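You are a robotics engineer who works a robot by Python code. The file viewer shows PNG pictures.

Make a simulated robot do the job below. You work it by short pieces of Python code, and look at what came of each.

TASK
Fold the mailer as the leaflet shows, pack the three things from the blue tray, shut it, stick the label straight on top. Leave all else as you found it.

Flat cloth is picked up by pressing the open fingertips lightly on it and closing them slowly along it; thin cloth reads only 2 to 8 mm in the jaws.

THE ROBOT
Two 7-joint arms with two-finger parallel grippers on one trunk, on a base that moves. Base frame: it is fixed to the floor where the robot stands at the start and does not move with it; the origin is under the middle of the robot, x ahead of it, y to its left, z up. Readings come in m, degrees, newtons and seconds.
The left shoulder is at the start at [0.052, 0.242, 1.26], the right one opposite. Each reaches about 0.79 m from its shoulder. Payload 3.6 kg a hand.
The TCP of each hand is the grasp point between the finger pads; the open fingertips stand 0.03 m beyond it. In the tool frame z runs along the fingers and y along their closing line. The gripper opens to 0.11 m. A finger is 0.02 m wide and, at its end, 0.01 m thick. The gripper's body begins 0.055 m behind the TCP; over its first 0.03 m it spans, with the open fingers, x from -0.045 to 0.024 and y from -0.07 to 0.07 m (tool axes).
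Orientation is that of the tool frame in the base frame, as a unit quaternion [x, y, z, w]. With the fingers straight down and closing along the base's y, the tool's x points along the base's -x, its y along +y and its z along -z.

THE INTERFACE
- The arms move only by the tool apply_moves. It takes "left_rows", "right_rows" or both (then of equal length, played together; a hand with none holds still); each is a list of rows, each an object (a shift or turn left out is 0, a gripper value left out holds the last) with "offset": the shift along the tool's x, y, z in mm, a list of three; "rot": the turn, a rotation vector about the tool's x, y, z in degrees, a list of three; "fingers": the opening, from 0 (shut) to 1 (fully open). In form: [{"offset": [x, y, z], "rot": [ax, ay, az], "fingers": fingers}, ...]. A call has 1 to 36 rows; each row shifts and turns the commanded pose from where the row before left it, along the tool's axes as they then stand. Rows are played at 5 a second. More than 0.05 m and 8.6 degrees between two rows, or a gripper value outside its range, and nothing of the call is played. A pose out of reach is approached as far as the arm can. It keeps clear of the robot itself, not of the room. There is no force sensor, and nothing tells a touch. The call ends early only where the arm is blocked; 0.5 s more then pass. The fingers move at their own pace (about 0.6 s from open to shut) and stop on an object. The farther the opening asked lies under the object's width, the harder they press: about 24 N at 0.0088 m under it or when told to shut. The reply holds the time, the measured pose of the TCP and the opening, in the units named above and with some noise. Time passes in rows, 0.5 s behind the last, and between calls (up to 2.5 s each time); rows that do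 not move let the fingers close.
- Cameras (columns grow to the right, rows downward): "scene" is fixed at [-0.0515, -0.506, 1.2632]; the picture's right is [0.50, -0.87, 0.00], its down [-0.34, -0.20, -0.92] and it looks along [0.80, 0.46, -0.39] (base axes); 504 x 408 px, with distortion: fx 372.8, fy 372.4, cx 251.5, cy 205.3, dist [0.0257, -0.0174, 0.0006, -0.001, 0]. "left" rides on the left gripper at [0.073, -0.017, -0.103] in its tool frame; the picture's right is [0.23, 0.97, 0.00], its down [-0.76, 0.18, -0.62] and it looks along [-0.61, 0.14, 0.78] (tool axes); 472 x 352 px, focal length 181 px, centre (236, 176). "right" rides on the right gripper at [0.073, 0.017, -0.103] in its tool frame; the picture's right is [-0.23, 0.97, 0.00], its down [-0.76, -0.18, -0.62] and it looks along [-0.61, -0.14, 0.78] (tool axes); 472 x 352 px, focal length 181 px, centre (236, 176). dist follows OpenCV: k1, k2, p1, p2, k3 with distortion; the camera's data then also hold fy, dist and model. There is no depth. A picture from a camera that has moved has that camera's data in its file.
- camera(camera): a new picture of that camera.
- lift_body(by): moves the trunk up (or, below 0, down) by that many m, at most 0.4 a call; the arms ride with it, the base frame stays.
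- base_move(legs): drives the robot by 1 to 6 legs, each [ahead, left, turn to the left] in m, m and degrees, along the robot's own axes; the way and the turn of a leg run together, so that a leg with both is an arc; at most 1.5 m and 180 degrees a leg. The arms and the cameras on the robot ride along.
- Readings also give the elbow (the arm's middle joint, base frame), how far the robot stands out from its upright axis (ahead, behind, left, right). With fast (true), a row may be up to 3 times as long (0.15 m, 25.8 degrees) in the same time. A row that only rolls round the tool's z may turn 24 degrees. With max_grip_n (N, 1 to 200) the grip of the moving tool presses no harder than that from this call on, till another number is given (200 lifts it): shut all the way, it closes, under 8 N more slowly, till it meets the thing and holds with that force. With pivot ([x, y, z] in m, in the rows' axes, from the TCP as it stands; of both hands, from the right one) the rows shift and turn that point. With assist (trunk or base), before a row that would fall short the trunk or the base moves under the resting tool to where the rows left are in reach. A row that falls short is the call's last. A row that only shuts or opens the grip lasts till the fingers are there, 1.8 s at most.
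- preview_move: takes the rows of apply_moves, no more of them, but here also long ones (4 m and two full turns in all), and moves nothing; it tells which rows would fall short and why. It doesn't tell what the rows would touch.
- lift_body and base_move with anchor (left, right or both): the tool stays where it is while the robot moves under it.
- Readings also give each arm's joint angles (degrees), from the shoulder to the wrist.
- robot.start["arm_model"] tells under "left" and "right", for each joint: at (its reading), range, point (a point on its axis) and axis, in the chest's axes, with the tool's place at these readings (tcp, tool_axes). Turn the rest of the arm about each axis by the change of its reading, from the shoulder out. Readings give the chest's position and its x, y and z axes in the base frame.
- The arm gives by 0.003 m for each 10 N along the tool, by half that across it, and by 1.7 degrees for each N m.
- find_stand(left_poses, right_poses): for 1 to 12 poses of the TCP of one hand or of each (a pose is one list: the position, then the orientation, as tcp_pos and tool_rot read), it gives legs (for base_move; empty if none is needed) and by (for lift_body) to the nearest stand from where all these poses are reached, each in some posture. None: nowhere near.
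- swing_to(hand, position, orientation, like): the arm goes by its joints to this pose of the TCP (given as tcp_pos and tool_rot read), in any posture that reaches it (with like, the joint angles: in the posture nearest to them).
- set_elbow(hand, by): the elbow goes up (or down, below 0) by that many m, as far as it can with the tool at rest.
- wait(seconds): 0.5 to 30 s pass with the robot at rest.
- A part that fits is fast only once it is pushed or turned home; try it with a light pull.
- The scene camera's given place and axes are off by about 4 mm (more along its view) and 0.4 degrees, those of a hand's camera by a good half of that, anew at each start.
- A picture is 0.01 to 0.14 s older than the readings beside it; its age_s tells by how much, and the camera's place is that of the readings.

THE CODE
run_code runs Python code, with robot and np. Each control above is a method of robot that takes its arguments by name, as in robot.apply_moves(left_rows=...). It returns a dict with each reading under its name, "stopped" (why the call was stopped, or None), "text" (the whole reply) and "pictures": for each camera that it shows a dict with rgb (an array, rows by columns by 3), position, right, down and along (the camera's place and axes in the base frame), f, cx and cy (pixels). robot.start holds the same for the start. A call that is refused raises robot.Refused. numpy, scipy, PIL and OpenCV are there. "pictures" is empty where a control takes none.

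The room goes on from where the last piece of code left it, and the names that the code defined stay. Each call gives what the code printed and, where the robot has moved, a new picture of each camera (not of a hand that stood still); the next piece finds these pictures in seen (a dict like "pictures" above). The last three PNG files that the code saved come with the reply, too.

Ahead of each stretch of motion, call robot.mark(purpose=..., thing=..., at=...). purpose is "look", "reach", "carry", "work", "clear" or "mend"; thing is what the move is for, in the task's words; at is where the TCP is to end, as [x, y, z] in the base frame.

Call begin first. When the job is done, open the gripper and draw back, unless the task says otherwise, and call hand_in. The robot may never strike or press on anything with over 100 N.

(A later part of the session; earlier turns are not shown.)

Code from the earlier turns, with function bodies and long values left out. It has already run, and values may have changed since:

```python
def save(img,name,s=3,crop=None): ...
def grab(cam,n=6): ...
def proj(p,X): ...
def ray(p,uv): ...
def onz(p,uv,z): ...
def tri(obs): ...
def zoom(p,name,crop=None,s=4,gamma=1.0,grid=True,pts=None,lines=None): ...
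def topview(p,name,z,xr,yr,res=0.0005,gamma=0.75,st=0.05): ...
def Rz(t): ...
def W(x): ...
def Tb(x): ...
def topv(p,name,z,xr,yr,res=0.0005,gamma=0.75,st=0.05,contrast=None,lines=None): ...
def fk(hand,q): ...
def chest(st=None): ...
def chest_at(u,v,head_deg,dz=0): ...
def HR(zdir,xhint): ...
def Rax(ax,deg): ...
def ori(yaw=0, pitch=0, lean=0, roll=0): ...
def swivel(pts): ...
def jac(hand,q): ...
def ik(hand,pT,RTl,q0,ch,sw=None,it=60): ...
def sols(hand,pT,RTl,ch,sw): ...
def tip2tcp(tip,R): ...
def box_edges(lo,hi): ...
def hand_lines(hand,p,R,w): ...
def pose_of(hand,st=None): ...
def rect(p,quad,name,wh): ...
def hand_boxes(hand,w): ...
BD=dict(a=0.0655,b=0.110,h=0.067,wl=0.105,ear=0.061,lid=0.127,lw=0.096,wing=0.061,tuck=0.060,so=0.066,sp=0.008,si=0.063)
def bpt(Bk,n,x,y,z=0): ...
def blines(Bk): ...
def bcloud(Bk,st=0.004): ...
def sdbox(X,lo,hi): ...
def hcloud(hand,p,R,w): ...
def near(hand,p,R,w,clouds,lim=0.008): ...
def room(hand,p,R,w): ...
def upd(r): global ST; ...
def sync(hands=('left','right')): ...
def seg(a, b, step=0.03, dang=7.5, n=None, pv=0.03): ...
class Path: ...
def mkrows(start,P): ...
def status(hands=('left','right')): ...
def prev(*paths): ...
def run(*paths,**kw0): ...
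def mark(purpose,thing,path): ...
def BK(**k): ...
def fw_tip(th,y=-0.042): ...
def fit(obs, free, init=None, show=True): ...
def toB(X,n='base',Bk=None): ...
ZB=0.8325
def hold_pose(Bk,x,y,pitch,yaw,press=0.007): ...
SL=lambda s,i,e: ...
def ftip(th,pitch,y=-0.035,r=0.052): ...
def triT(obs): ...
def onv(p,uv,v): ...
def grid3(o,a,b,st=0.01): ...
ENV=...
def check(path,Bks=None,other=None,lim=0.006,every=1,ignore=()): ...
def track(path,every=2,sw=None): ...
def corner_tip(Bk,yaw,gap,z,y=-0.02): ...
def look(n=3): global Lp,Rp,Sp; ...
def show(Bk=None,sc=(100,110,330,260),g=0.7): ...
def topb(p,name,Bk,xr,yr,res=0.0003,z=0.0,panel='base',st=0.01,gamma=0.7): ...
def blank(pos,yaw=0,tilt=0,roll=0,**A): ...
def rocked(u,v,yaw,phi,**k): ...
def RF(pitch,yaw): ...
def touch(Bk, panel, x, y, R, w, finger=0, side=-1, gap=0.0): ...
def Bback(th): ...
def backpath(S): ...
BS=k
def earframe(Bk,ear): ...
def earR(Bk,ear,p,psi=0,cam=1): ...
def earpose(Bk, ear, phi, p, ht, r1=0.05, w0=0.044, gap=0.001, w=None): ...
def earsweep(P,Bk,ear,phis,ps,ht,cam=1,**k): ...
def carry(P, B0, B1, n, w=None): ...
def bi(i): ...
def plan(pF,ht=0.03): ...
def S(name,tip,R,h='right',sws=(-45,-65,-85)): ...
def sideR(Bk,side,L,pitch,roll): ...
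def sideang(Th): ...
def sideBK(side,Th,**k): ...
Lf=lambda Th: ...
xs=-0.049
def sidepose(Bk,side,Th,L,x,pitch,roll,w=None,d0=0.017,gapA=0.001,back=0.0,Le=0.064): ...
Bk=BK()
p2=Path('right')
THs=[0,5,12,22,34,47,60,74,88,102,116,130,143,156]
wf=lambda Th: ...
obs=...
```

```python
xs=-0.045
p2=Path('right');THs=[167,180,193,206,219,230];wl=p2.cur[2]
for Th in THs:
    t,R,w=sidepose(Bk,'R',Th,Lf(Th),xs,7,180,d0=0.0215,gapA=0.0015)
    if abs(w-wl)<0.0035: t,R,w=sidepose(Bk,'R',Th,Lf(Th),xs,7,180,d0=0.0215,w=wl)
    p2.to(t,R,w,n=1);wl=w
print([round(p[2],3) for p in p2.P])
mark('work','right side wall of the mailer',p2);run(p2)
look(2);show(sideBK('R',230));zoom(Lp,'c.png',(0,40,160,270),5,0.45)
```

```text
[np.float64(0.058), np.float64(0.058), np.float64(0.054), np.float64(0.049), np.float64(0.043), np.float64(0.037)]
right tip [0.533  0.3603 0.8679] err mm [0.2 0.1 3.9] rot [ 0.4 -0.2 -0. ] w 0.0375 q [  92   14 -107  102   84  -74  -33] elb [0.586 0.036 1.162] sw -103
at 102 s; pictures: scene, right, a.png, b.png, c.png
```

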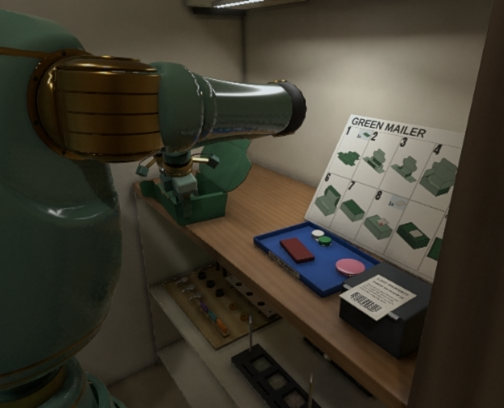

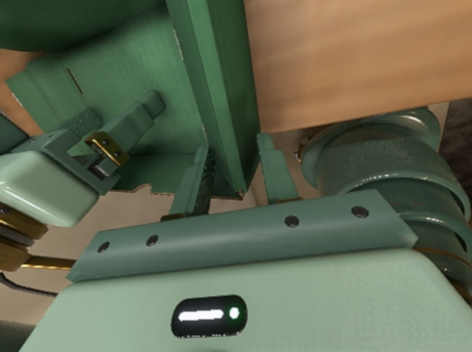

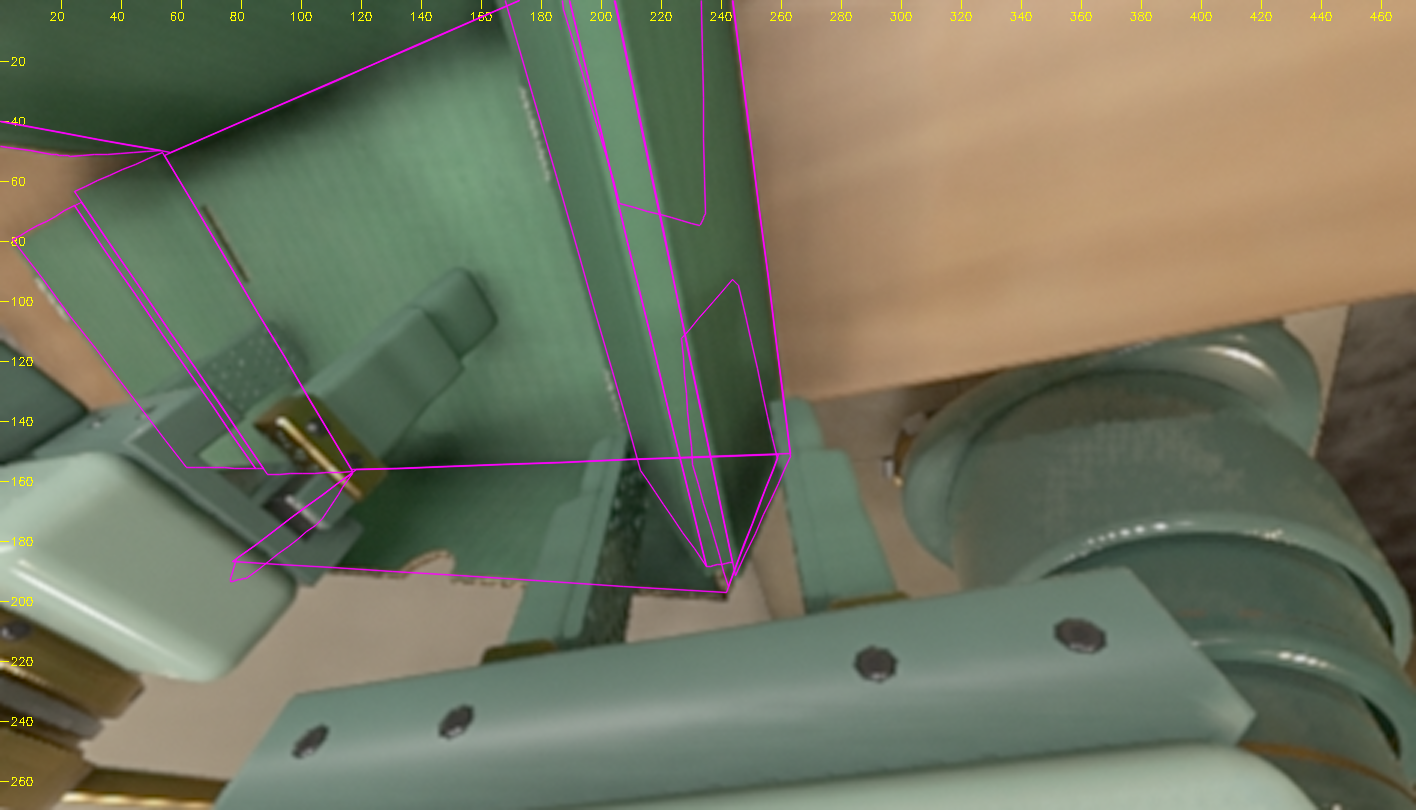

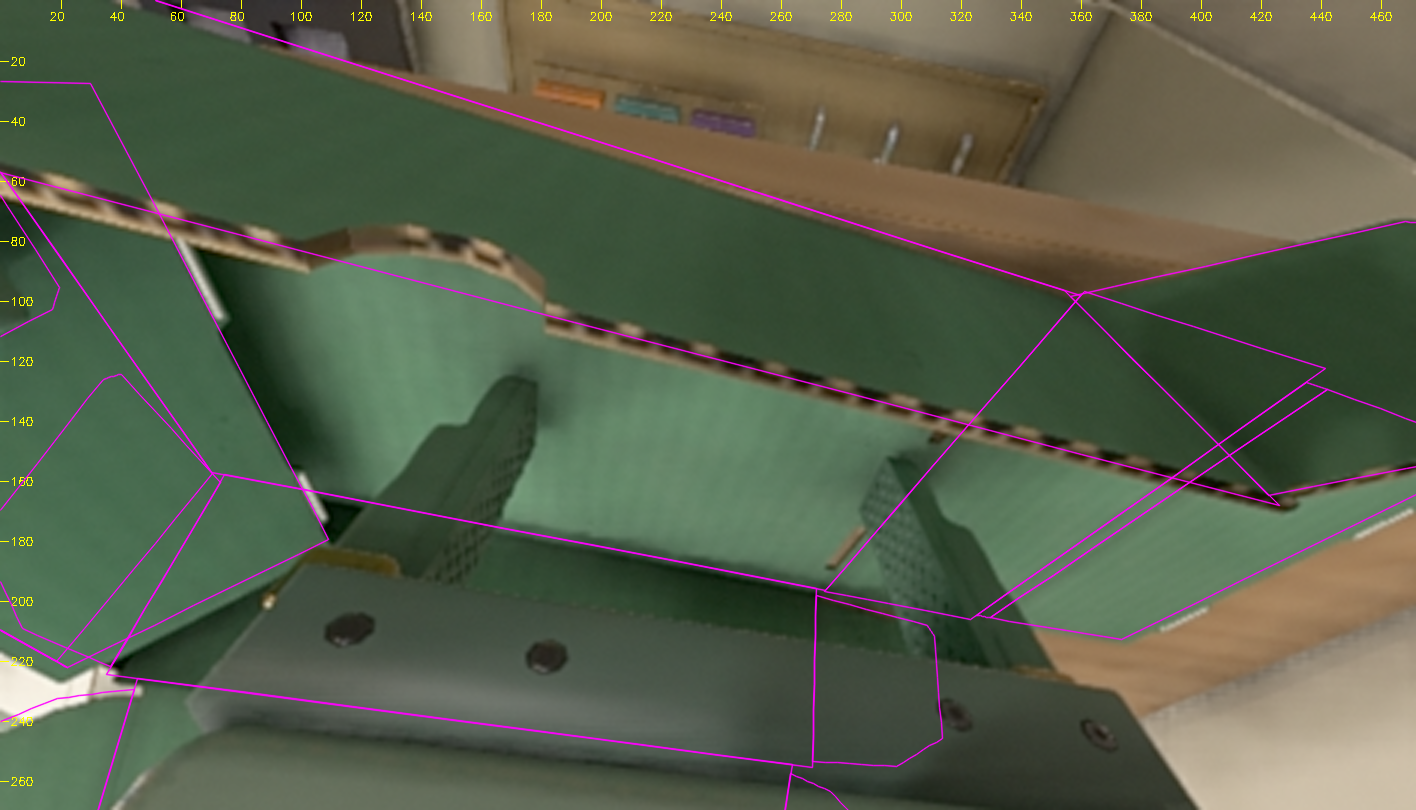

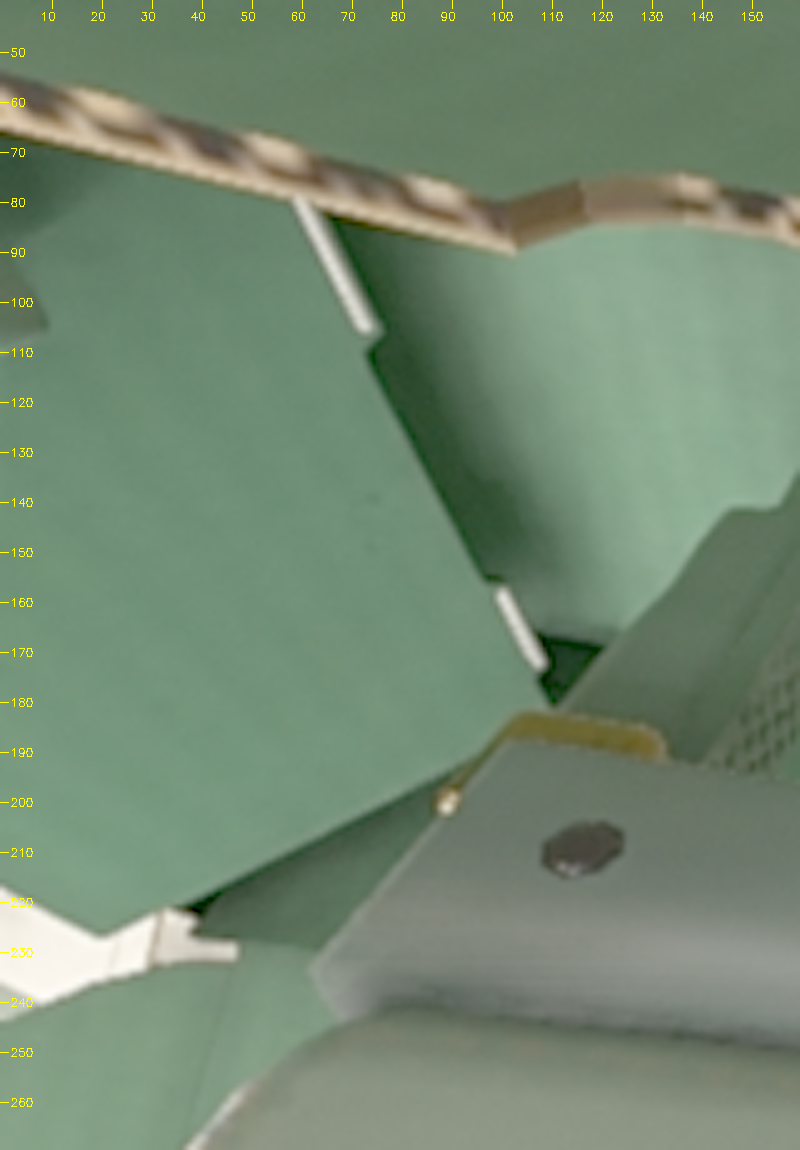

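```python
p2=Path('right');THs=[240,250,259,266]
for Th in THs:
    t,R,w=sidepose(Bk,'R',Th,Lf(Th),xs,7,180,d0=0.0205,gapA=0.0005);p2.to(t,R,w,n=1)
t,R,w=sidepose(Bk,'R',270,0,xs,7,180,d0=0.0205,gapA=0.0)
p2.to(t,R,0.0,n=1).hold(2)
print([round(p[2],3) for p in p2.P],t)
mark('work','right side wall of the mailer',p2);run(p2)
look(2);show(sideBK('R',270));zoom(Lp,'c.png',(0,40,160,270),5,0.45)
```

```text
[np.float64(0.03), np.float64(0.024), np.float64(0.018), np.float64(0.013), np.float64(0.0), 0.0, 0.0] [0.5315 0.3489 0.8555]
right tip [0.5327 0.3541 0.8636] err mm [1.2 5.2 8.1] rot [ 1.1 -0.2 -0.1] w 0.0177 q [  96    4 -109   88  107  -86  -37] elb [0.57  0.085 1.178] sw -108
at 104 s; pictures: scene, right, a.png, b.png, c.png
```

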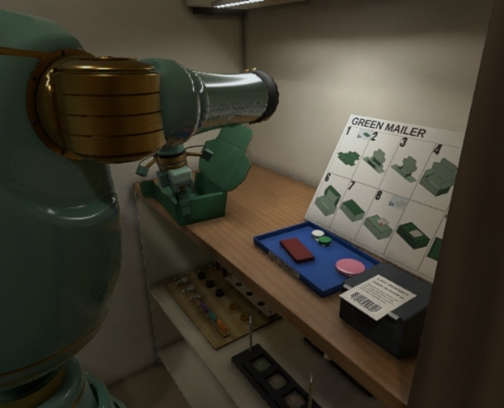

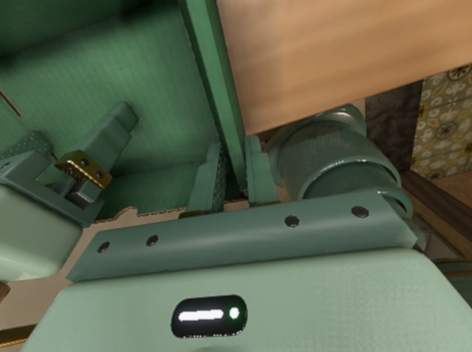

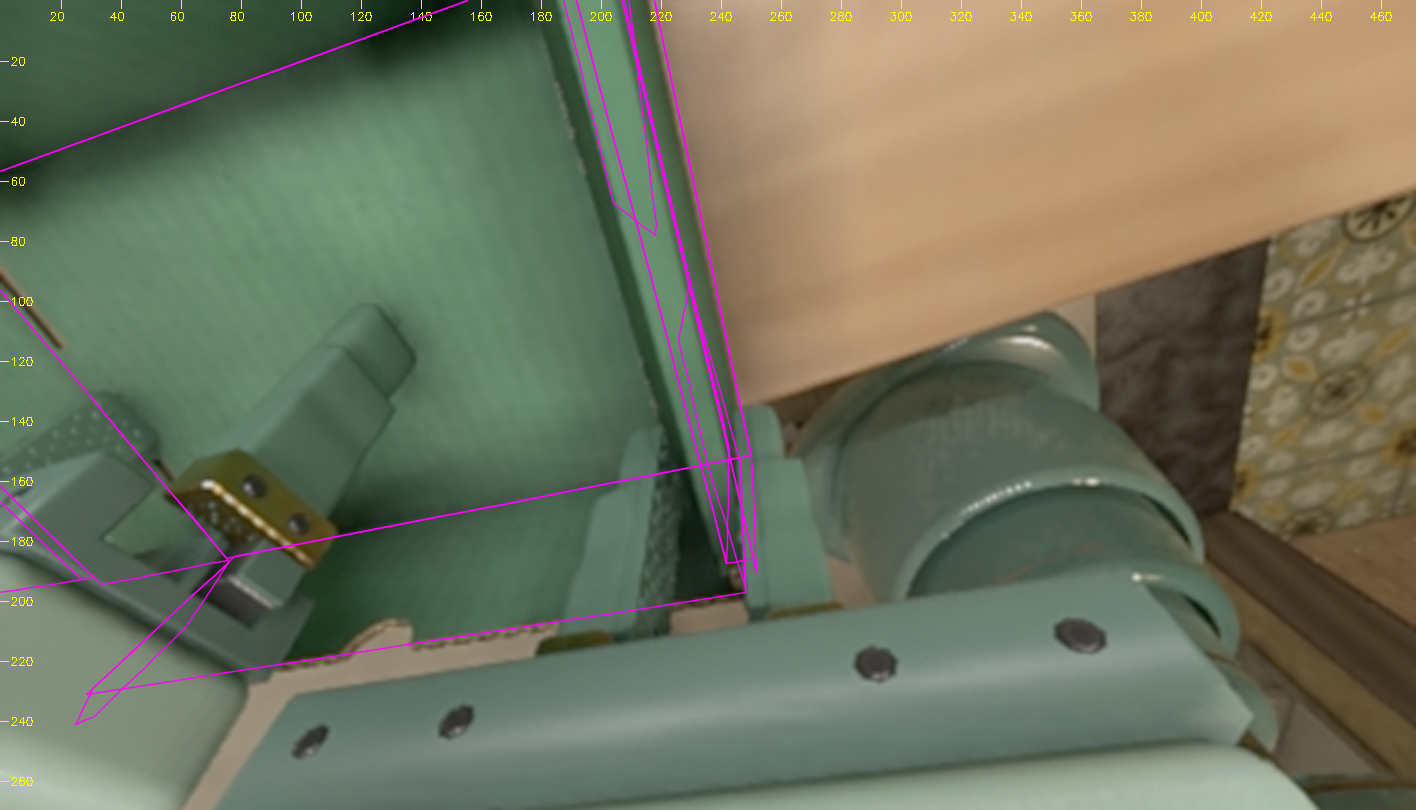

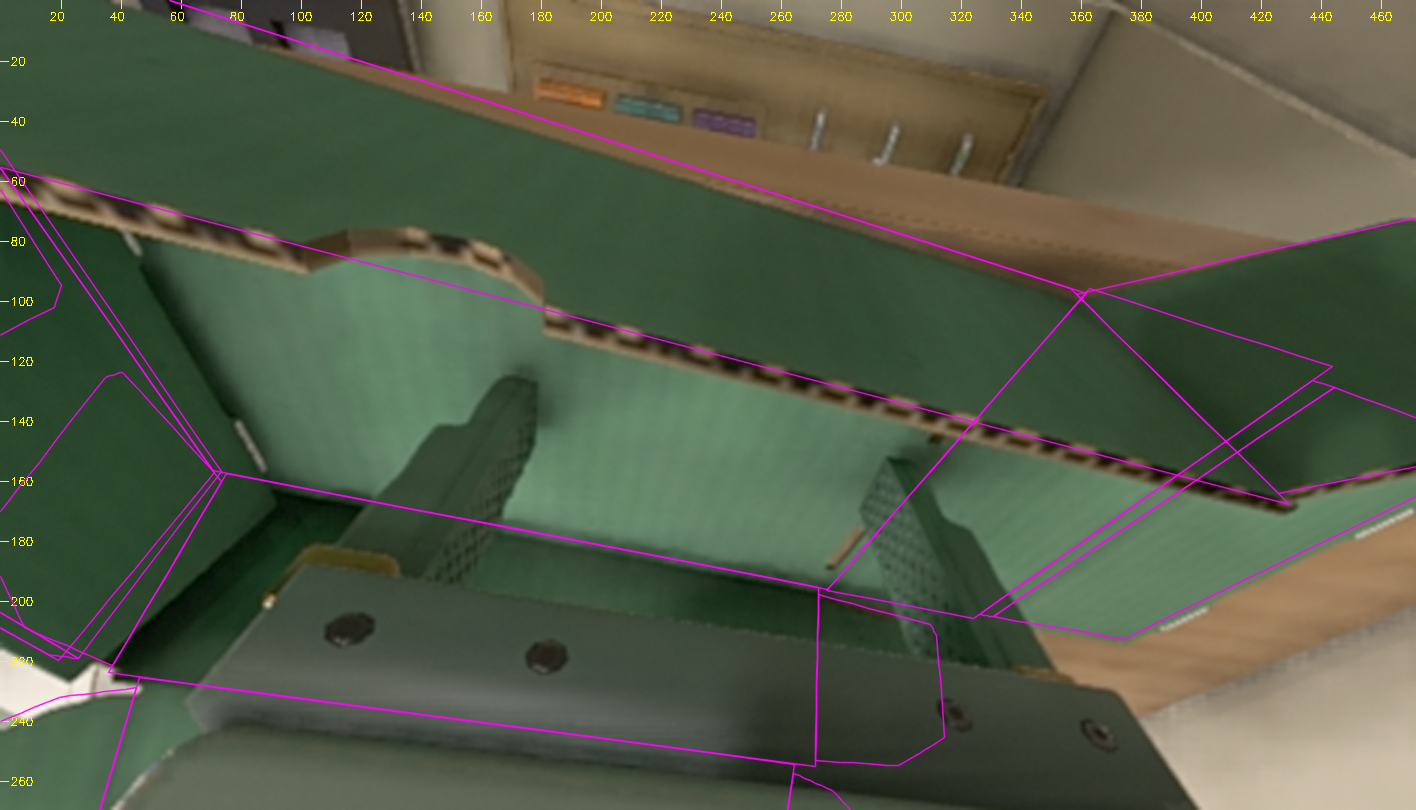

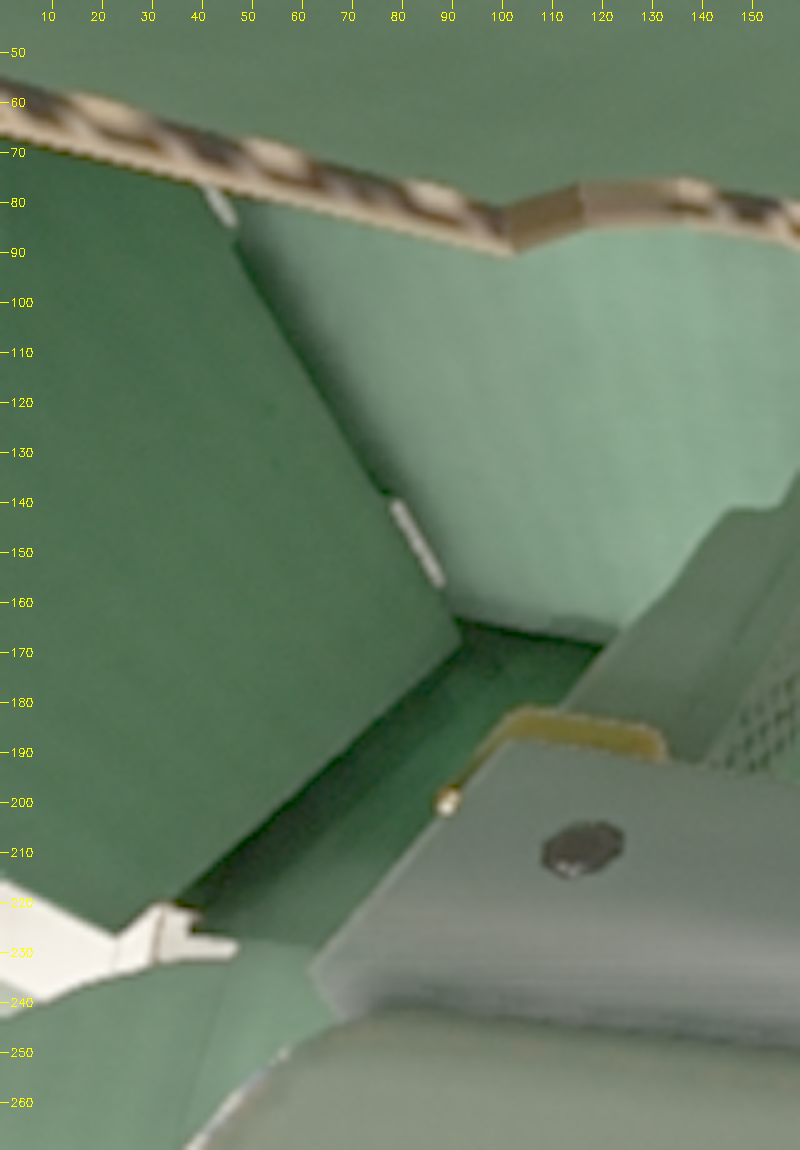

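```python
p2=Path('right').to(d=[0.0005,0.001,0.0095],n=2).hold(2)
mark('work','right side wall of the mailer',p2);run(p2)
look(2);show(sideBK('R',270));zoom(Lp,'c.png',(0,40,160,270),5,0.45)
```

```text
right tip [0.5328 0.3508 0.8649] err mm [ 0.7  1.  -0.1] rot [ 0.6  0.1 -0. ] w 0.017 q [  96    4 -109   88  107  -87  -37] elb [0.57  0.084 1.179] sw -108
at 105 s; pictures: scene, a.png, b.png, c.png
```

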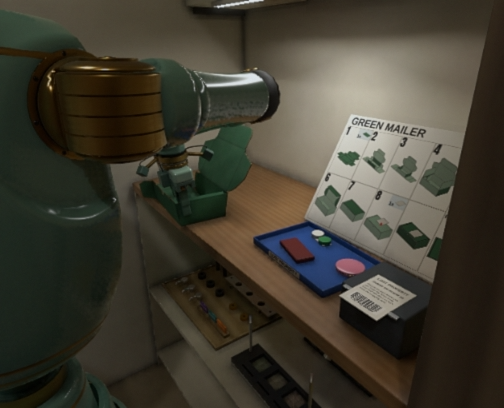

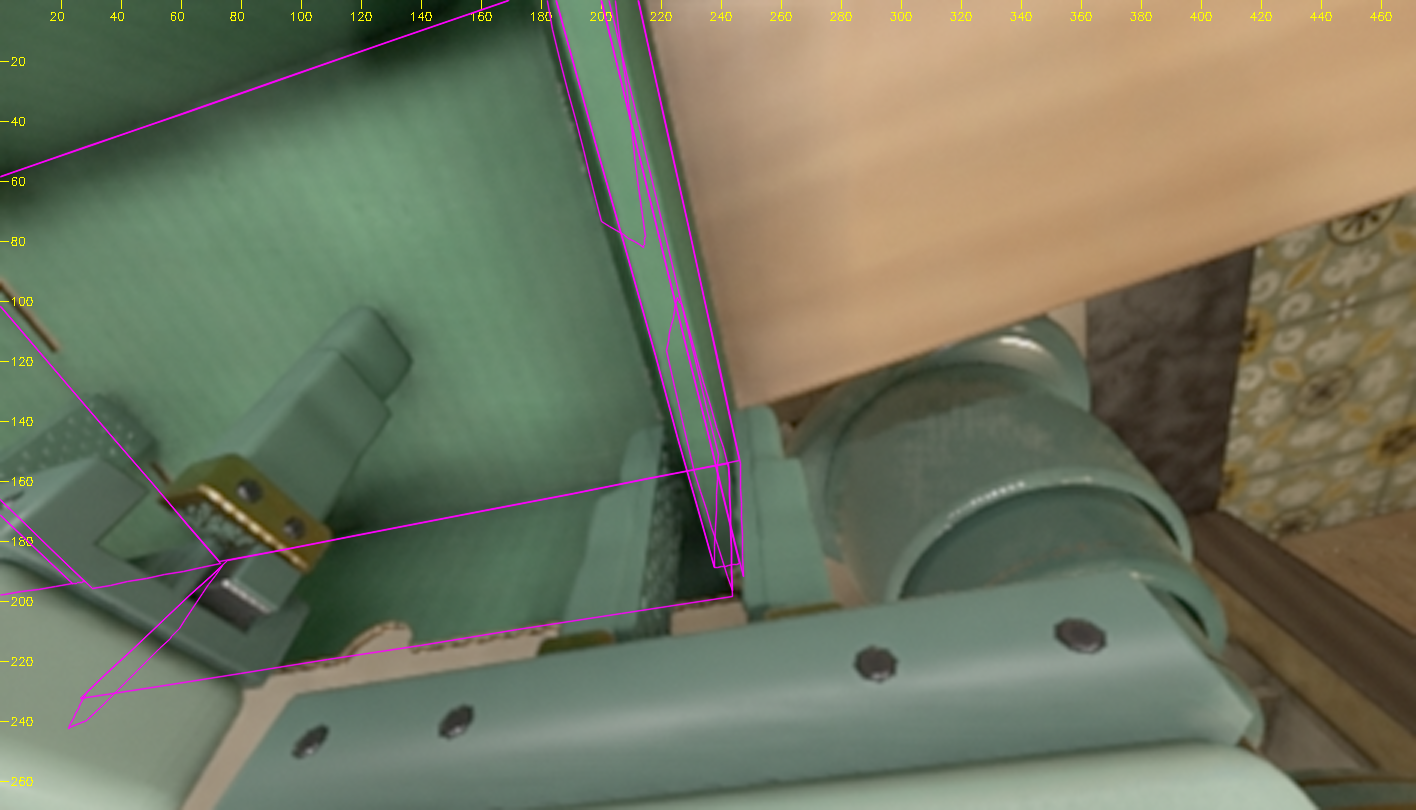

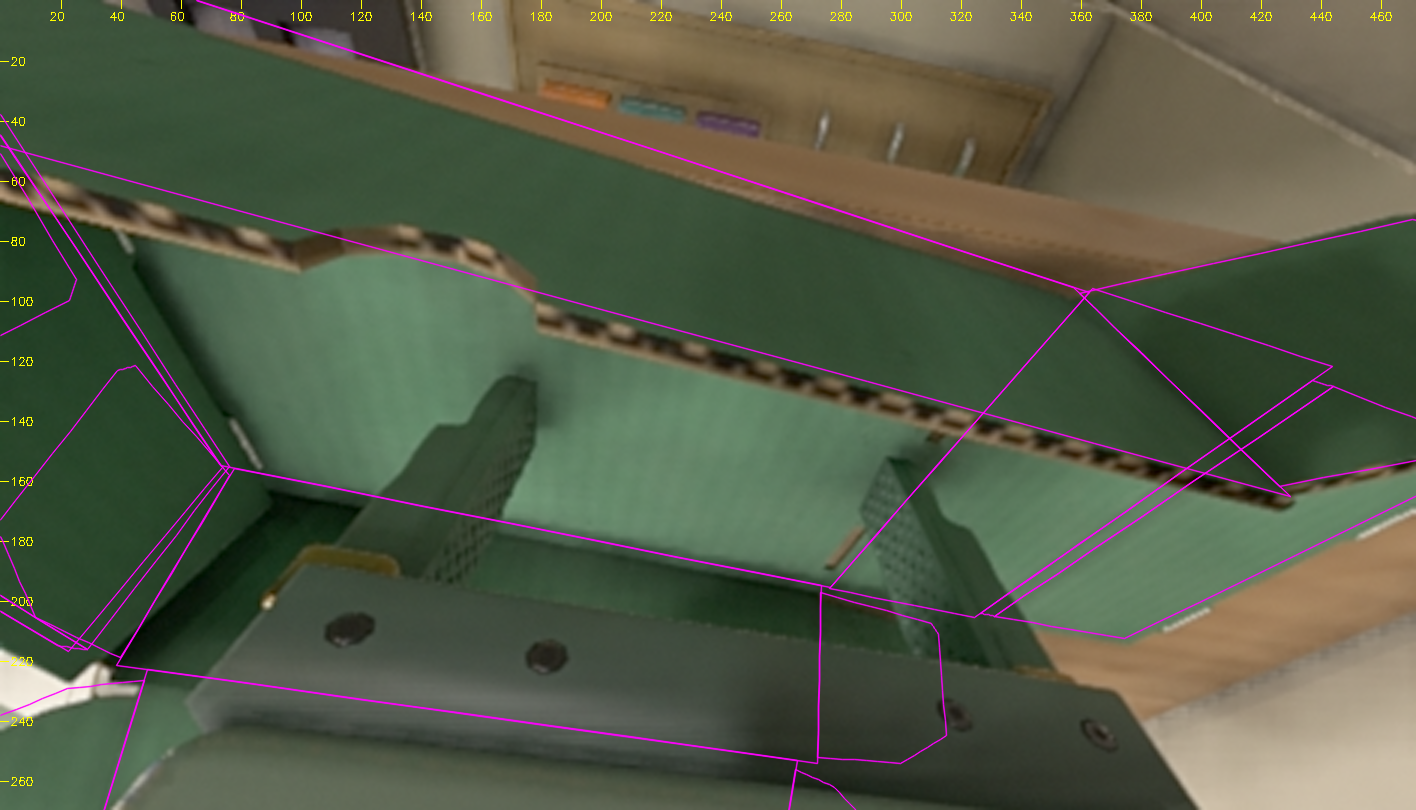

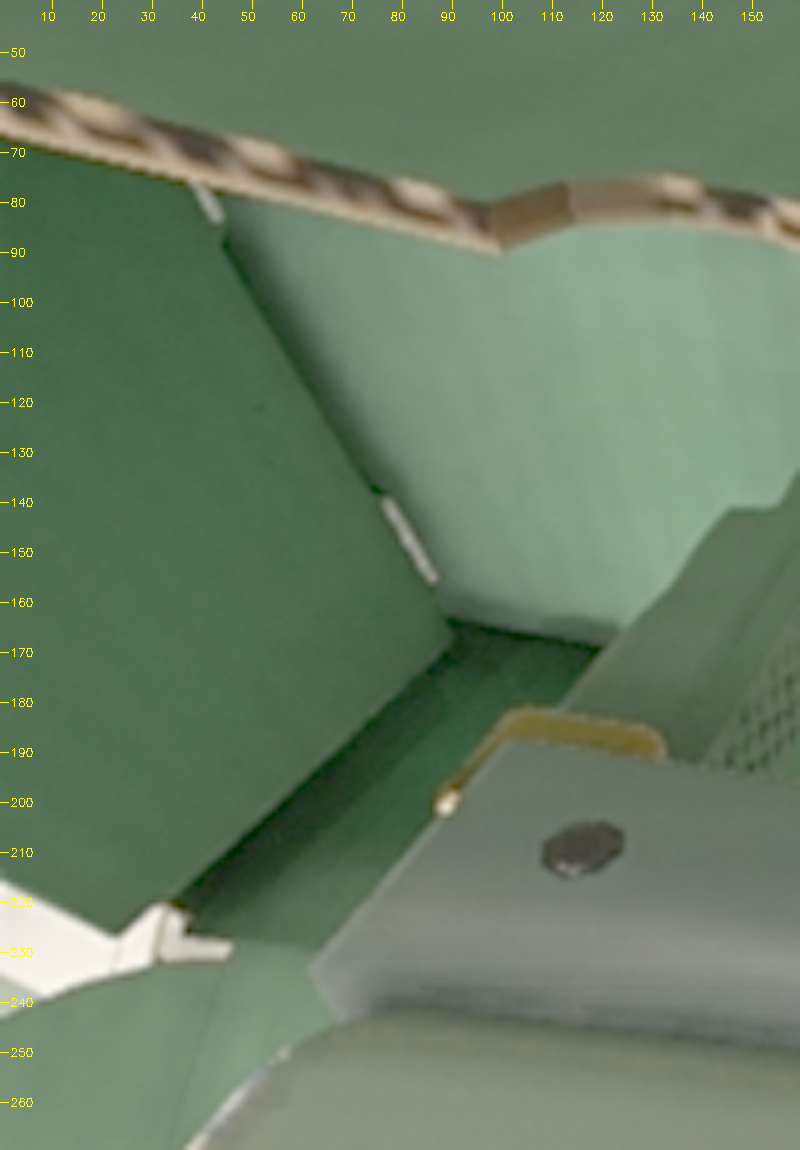

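```python
def wallpose(Bk,side,x,z,w,gapA=0.0005):
    sg=-1 if side=='R' else 1
    return bpt(Bk,'base',x,sg*(0.109+0.0015+gapA-w/2),z)
Bk=BK();print(toB(pose_of('right')[0]+0.03*pose_of('right')[1][:,2],'base',Bk))
p2=Path('right')
for z,w in [(0.034,0.023),(0.025,0.027),(0.015,0.0305),(0.0085,0.0305)]:
    p2.to(wallpose(Bk,'R',xs,z,w,0.002),w=w,n=1)
p2.hold(1).to(wallpose(Bk,'R',xs,0.0085,0.02,0.001),w=0.018,n=1).to(wallpose(Bk,'R',xs,0.0085,0.011),w=0.0,n=1).hold(2)
check(p2,None,Path('left'))
mark('work','right side wall of the mailer',p2);run(p2)
look(2);show(sideBK('R',270));zoom(Lp,'c.png',(0,40,160,270),5,0.45)
```

```text
[-0.044  -0.1037  0.0339]
right 9 {('body', 'obody'): (7.2, 2), 'table': (8, 3), 'wall': (322, 2)}
right tip [0.5315 0.3484 0.8395] err mm [-0.  -0.7  0. ] rot [0.  0.1 0.1] w 0.0088 q [  94    3 -111   86  105  -84  -38] elb [0.566 0.091 1.166] sw -109
at 107 s; pictures: scene, right, a.png, b.png, c.png
```

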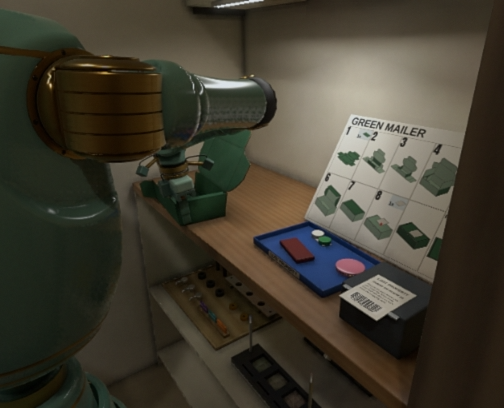

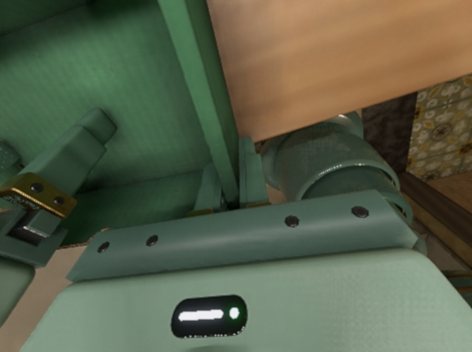

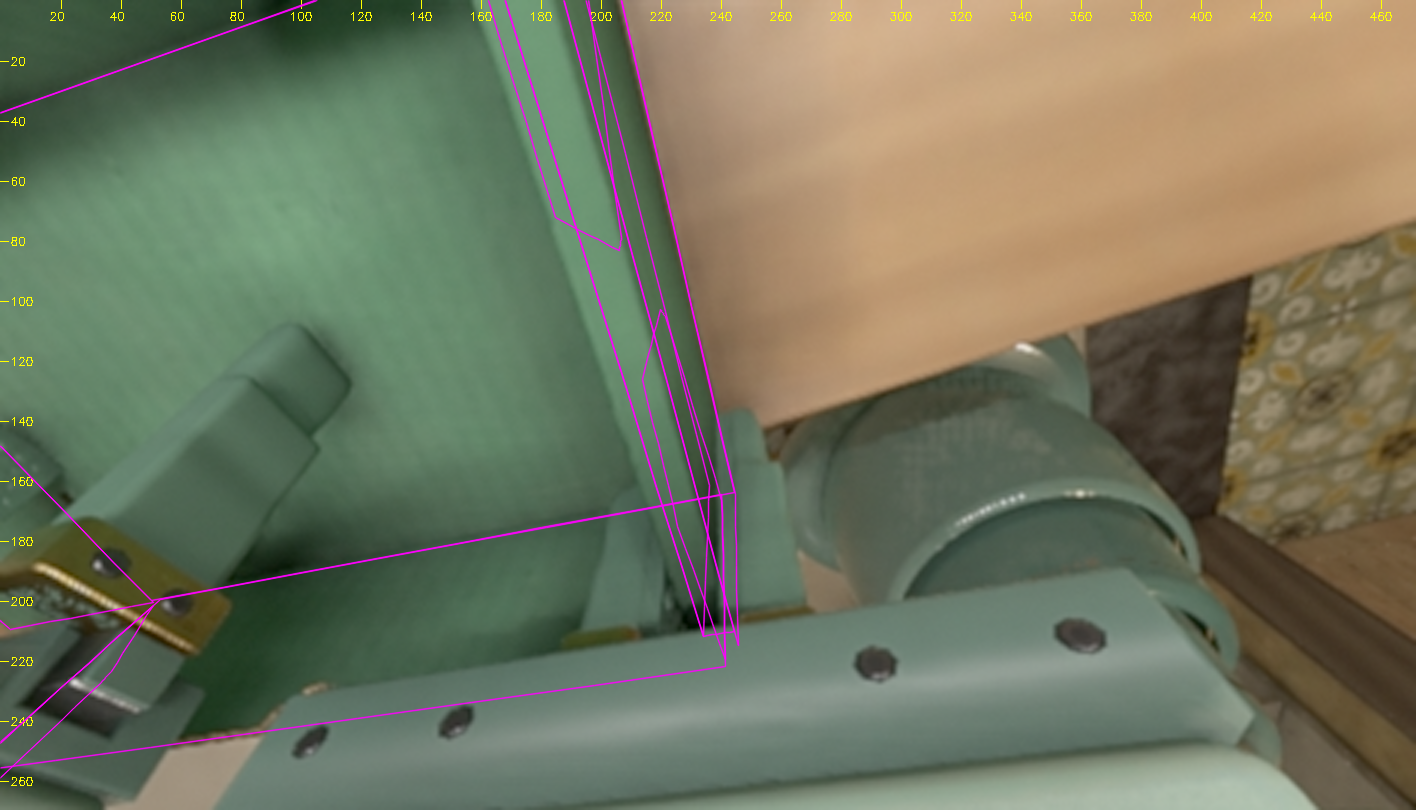

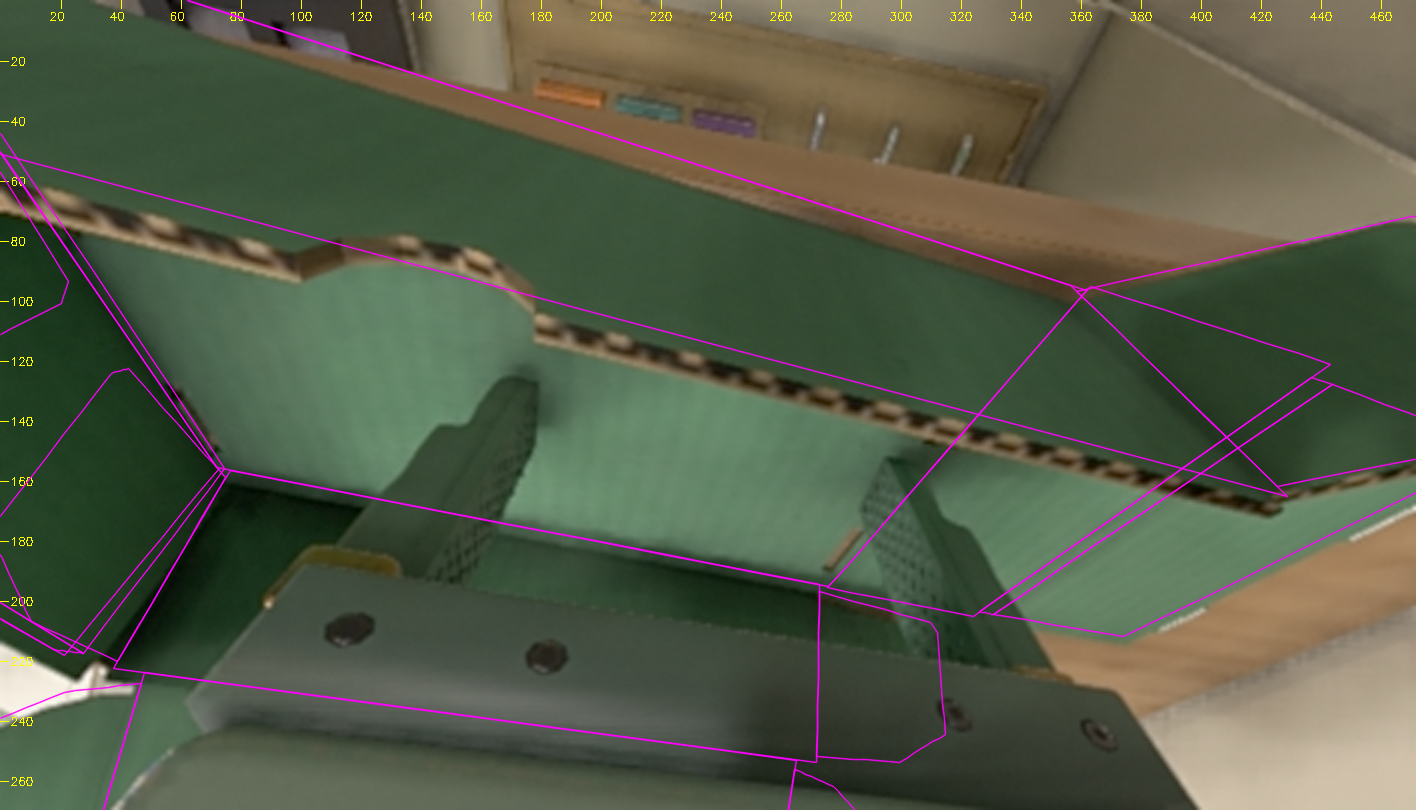

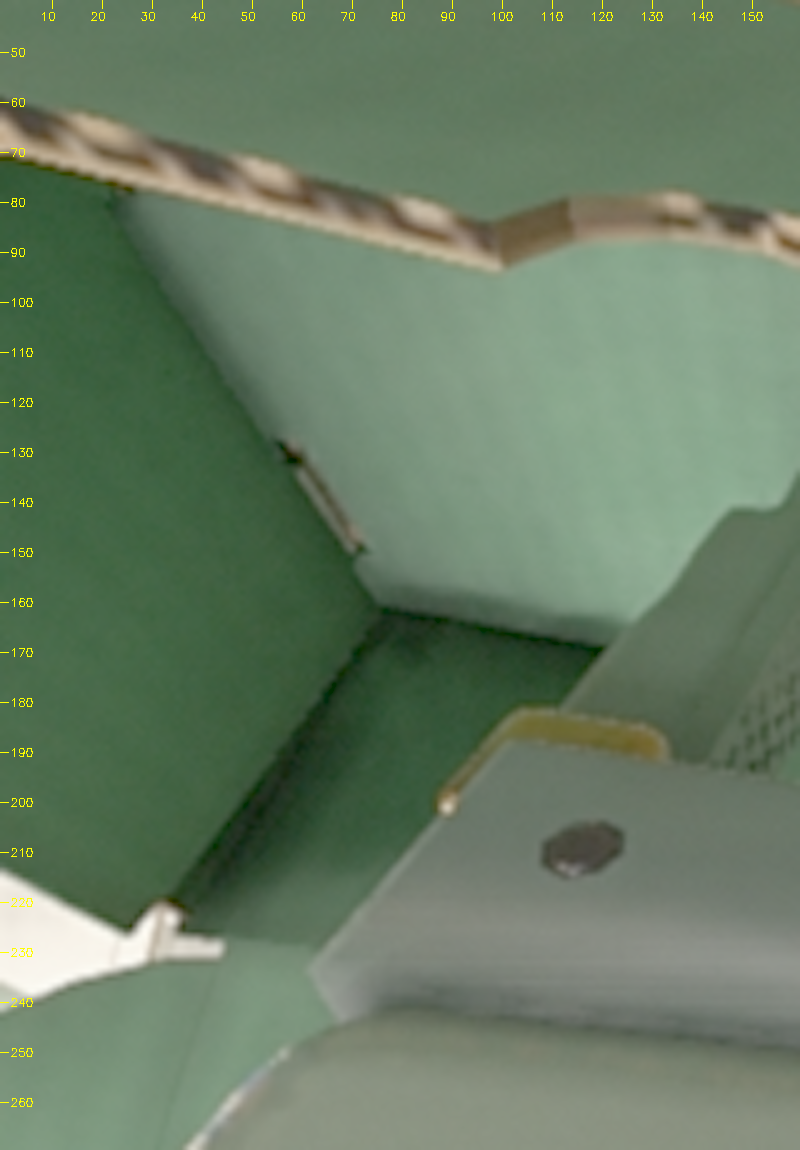

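```python
BS.update(SR=90,PR=90,IR=90,FR=90,BR=90,F=86,B=81)
B0=(list(BS['pos']),BS['yaw']);B1=([0.615,0.336,0.831],25.0)
Bn=BK(pos=B1[0],yaw=B1[1])
pl=Path('left');pr=Path('right')
pl.via([pl.tip+[-0.002,-0.004,0.05],pl.tip+[-0.012,0.0,0.1]],w=0.06,n=4)
RL=sideR(Bn,'L',24,26,0)
pl.via([bpt(Bn,'base',0.02,0.2,0.105),bpt(Bn,'base',0.07,0.195,0.075)],RL,0.0,n=8)
pr.hold(4);carry(pr,B0,B1,8)
def bi(i):
    f=np.clip((i-3)/8,0,1);f=f*f*(3-2*f)*0.5+0.5*f;return BK(pos=np.array(B0[0])*(1-f)+np.array(B1[0])*f,yaw=B0[1]*(1-f)+B1[1]*f)
check(pl,bi,pr,lim=0.012);check(pr,None,None,lim=0.03);track(pl,sw=50);track(pl,sw=90);track(pr);prev(pl,pr)
from scipy.spatial import cKDTree
for n_,X in ENV.items():
    T_=cKDTree(X);print(n_,[round(min(T_.query(v)[0].min() for v in bcloud(bi(i),0.01).values()),3) for i in range(3,12,2)])
```

```text
left 12 {('body', 'obody'): (13.2, 1), 'table': (20, 0), 'wall': (105, 11)}
right 12 {'table': (8, 4), 'wall': (331, 0)}
left ik err 0.000 min [  51.   20.  -50.   83.   80. -122.   49.] max [ 60.  33. -39.  97.  93. -87.  62.] end [ 51.  33. -39.  92.  83. -87.  55.] elbow vmax 0.614 zmin 1.015
left ik err 0.000 min [ 83.  29. -92.  83.  92. -85.  51.] max [ 90.  46. -90.  97. 101. -53.  58.] end [ 83.  46. -90.  92.  92. -53.  57.] elbow vmax 0.668 zmin 1.124
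right ik err 0.000 min [  94.    3. -114.   86.   97.  -85.  -84.] max [  96.   30. -111.  101.  105.  -75.  -38.] end [  96.   30. -114.  101.   97.  -75.  -84.] elbow vmax 0.090 zmin 1.166
left 12 every row is in reach
right 12 every row is in reach
leaflet [np.float64(0.21), np.float64(0.187), np.float64(0.154), np.float64(0.126), np.float64(0.109)]
tray [np.float64(0.159), np.float64(0.148), np.float64(0.119), np.float64(0.078), np.float64(0.049)]
at 107 s; pictures: scene
```

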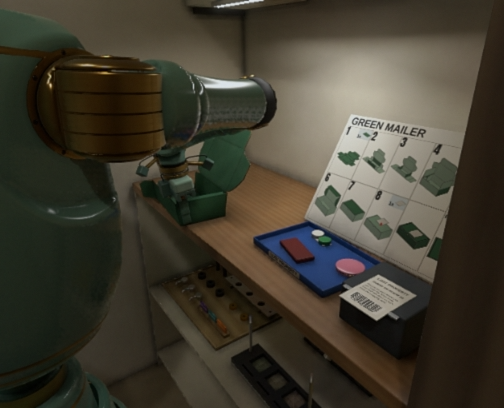

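```python
mark('carry','mailer, left flap over the counter edge',pr);run(pl,pr)
look(2);BS.update(pos=B1[0],yaw=B1[1]);show(BK(),sc=(130,100,360,270))
```

```text
left tip [0.5958 0.544  0.9068] err mm [-0.3  1.7  0.8] rot [ 0.3 -0.1  0.2] w 0.0 q [ 48  31 -34  93  81 -91  55] elb [0.197 0.603 1.004] sw 45
right tip [0.6192 0.2219 0.8396] err mm [0.4 0.5 0.1] rot [ 0.2 -0.2  0.4] w 0.0086 q [  92   32 -109  101   96  -80  -83] elb [ 0.594 -0.062  1.163] sw -103
at 110 s; pictures: scene, right, left, a.png, b.png, c.png
```

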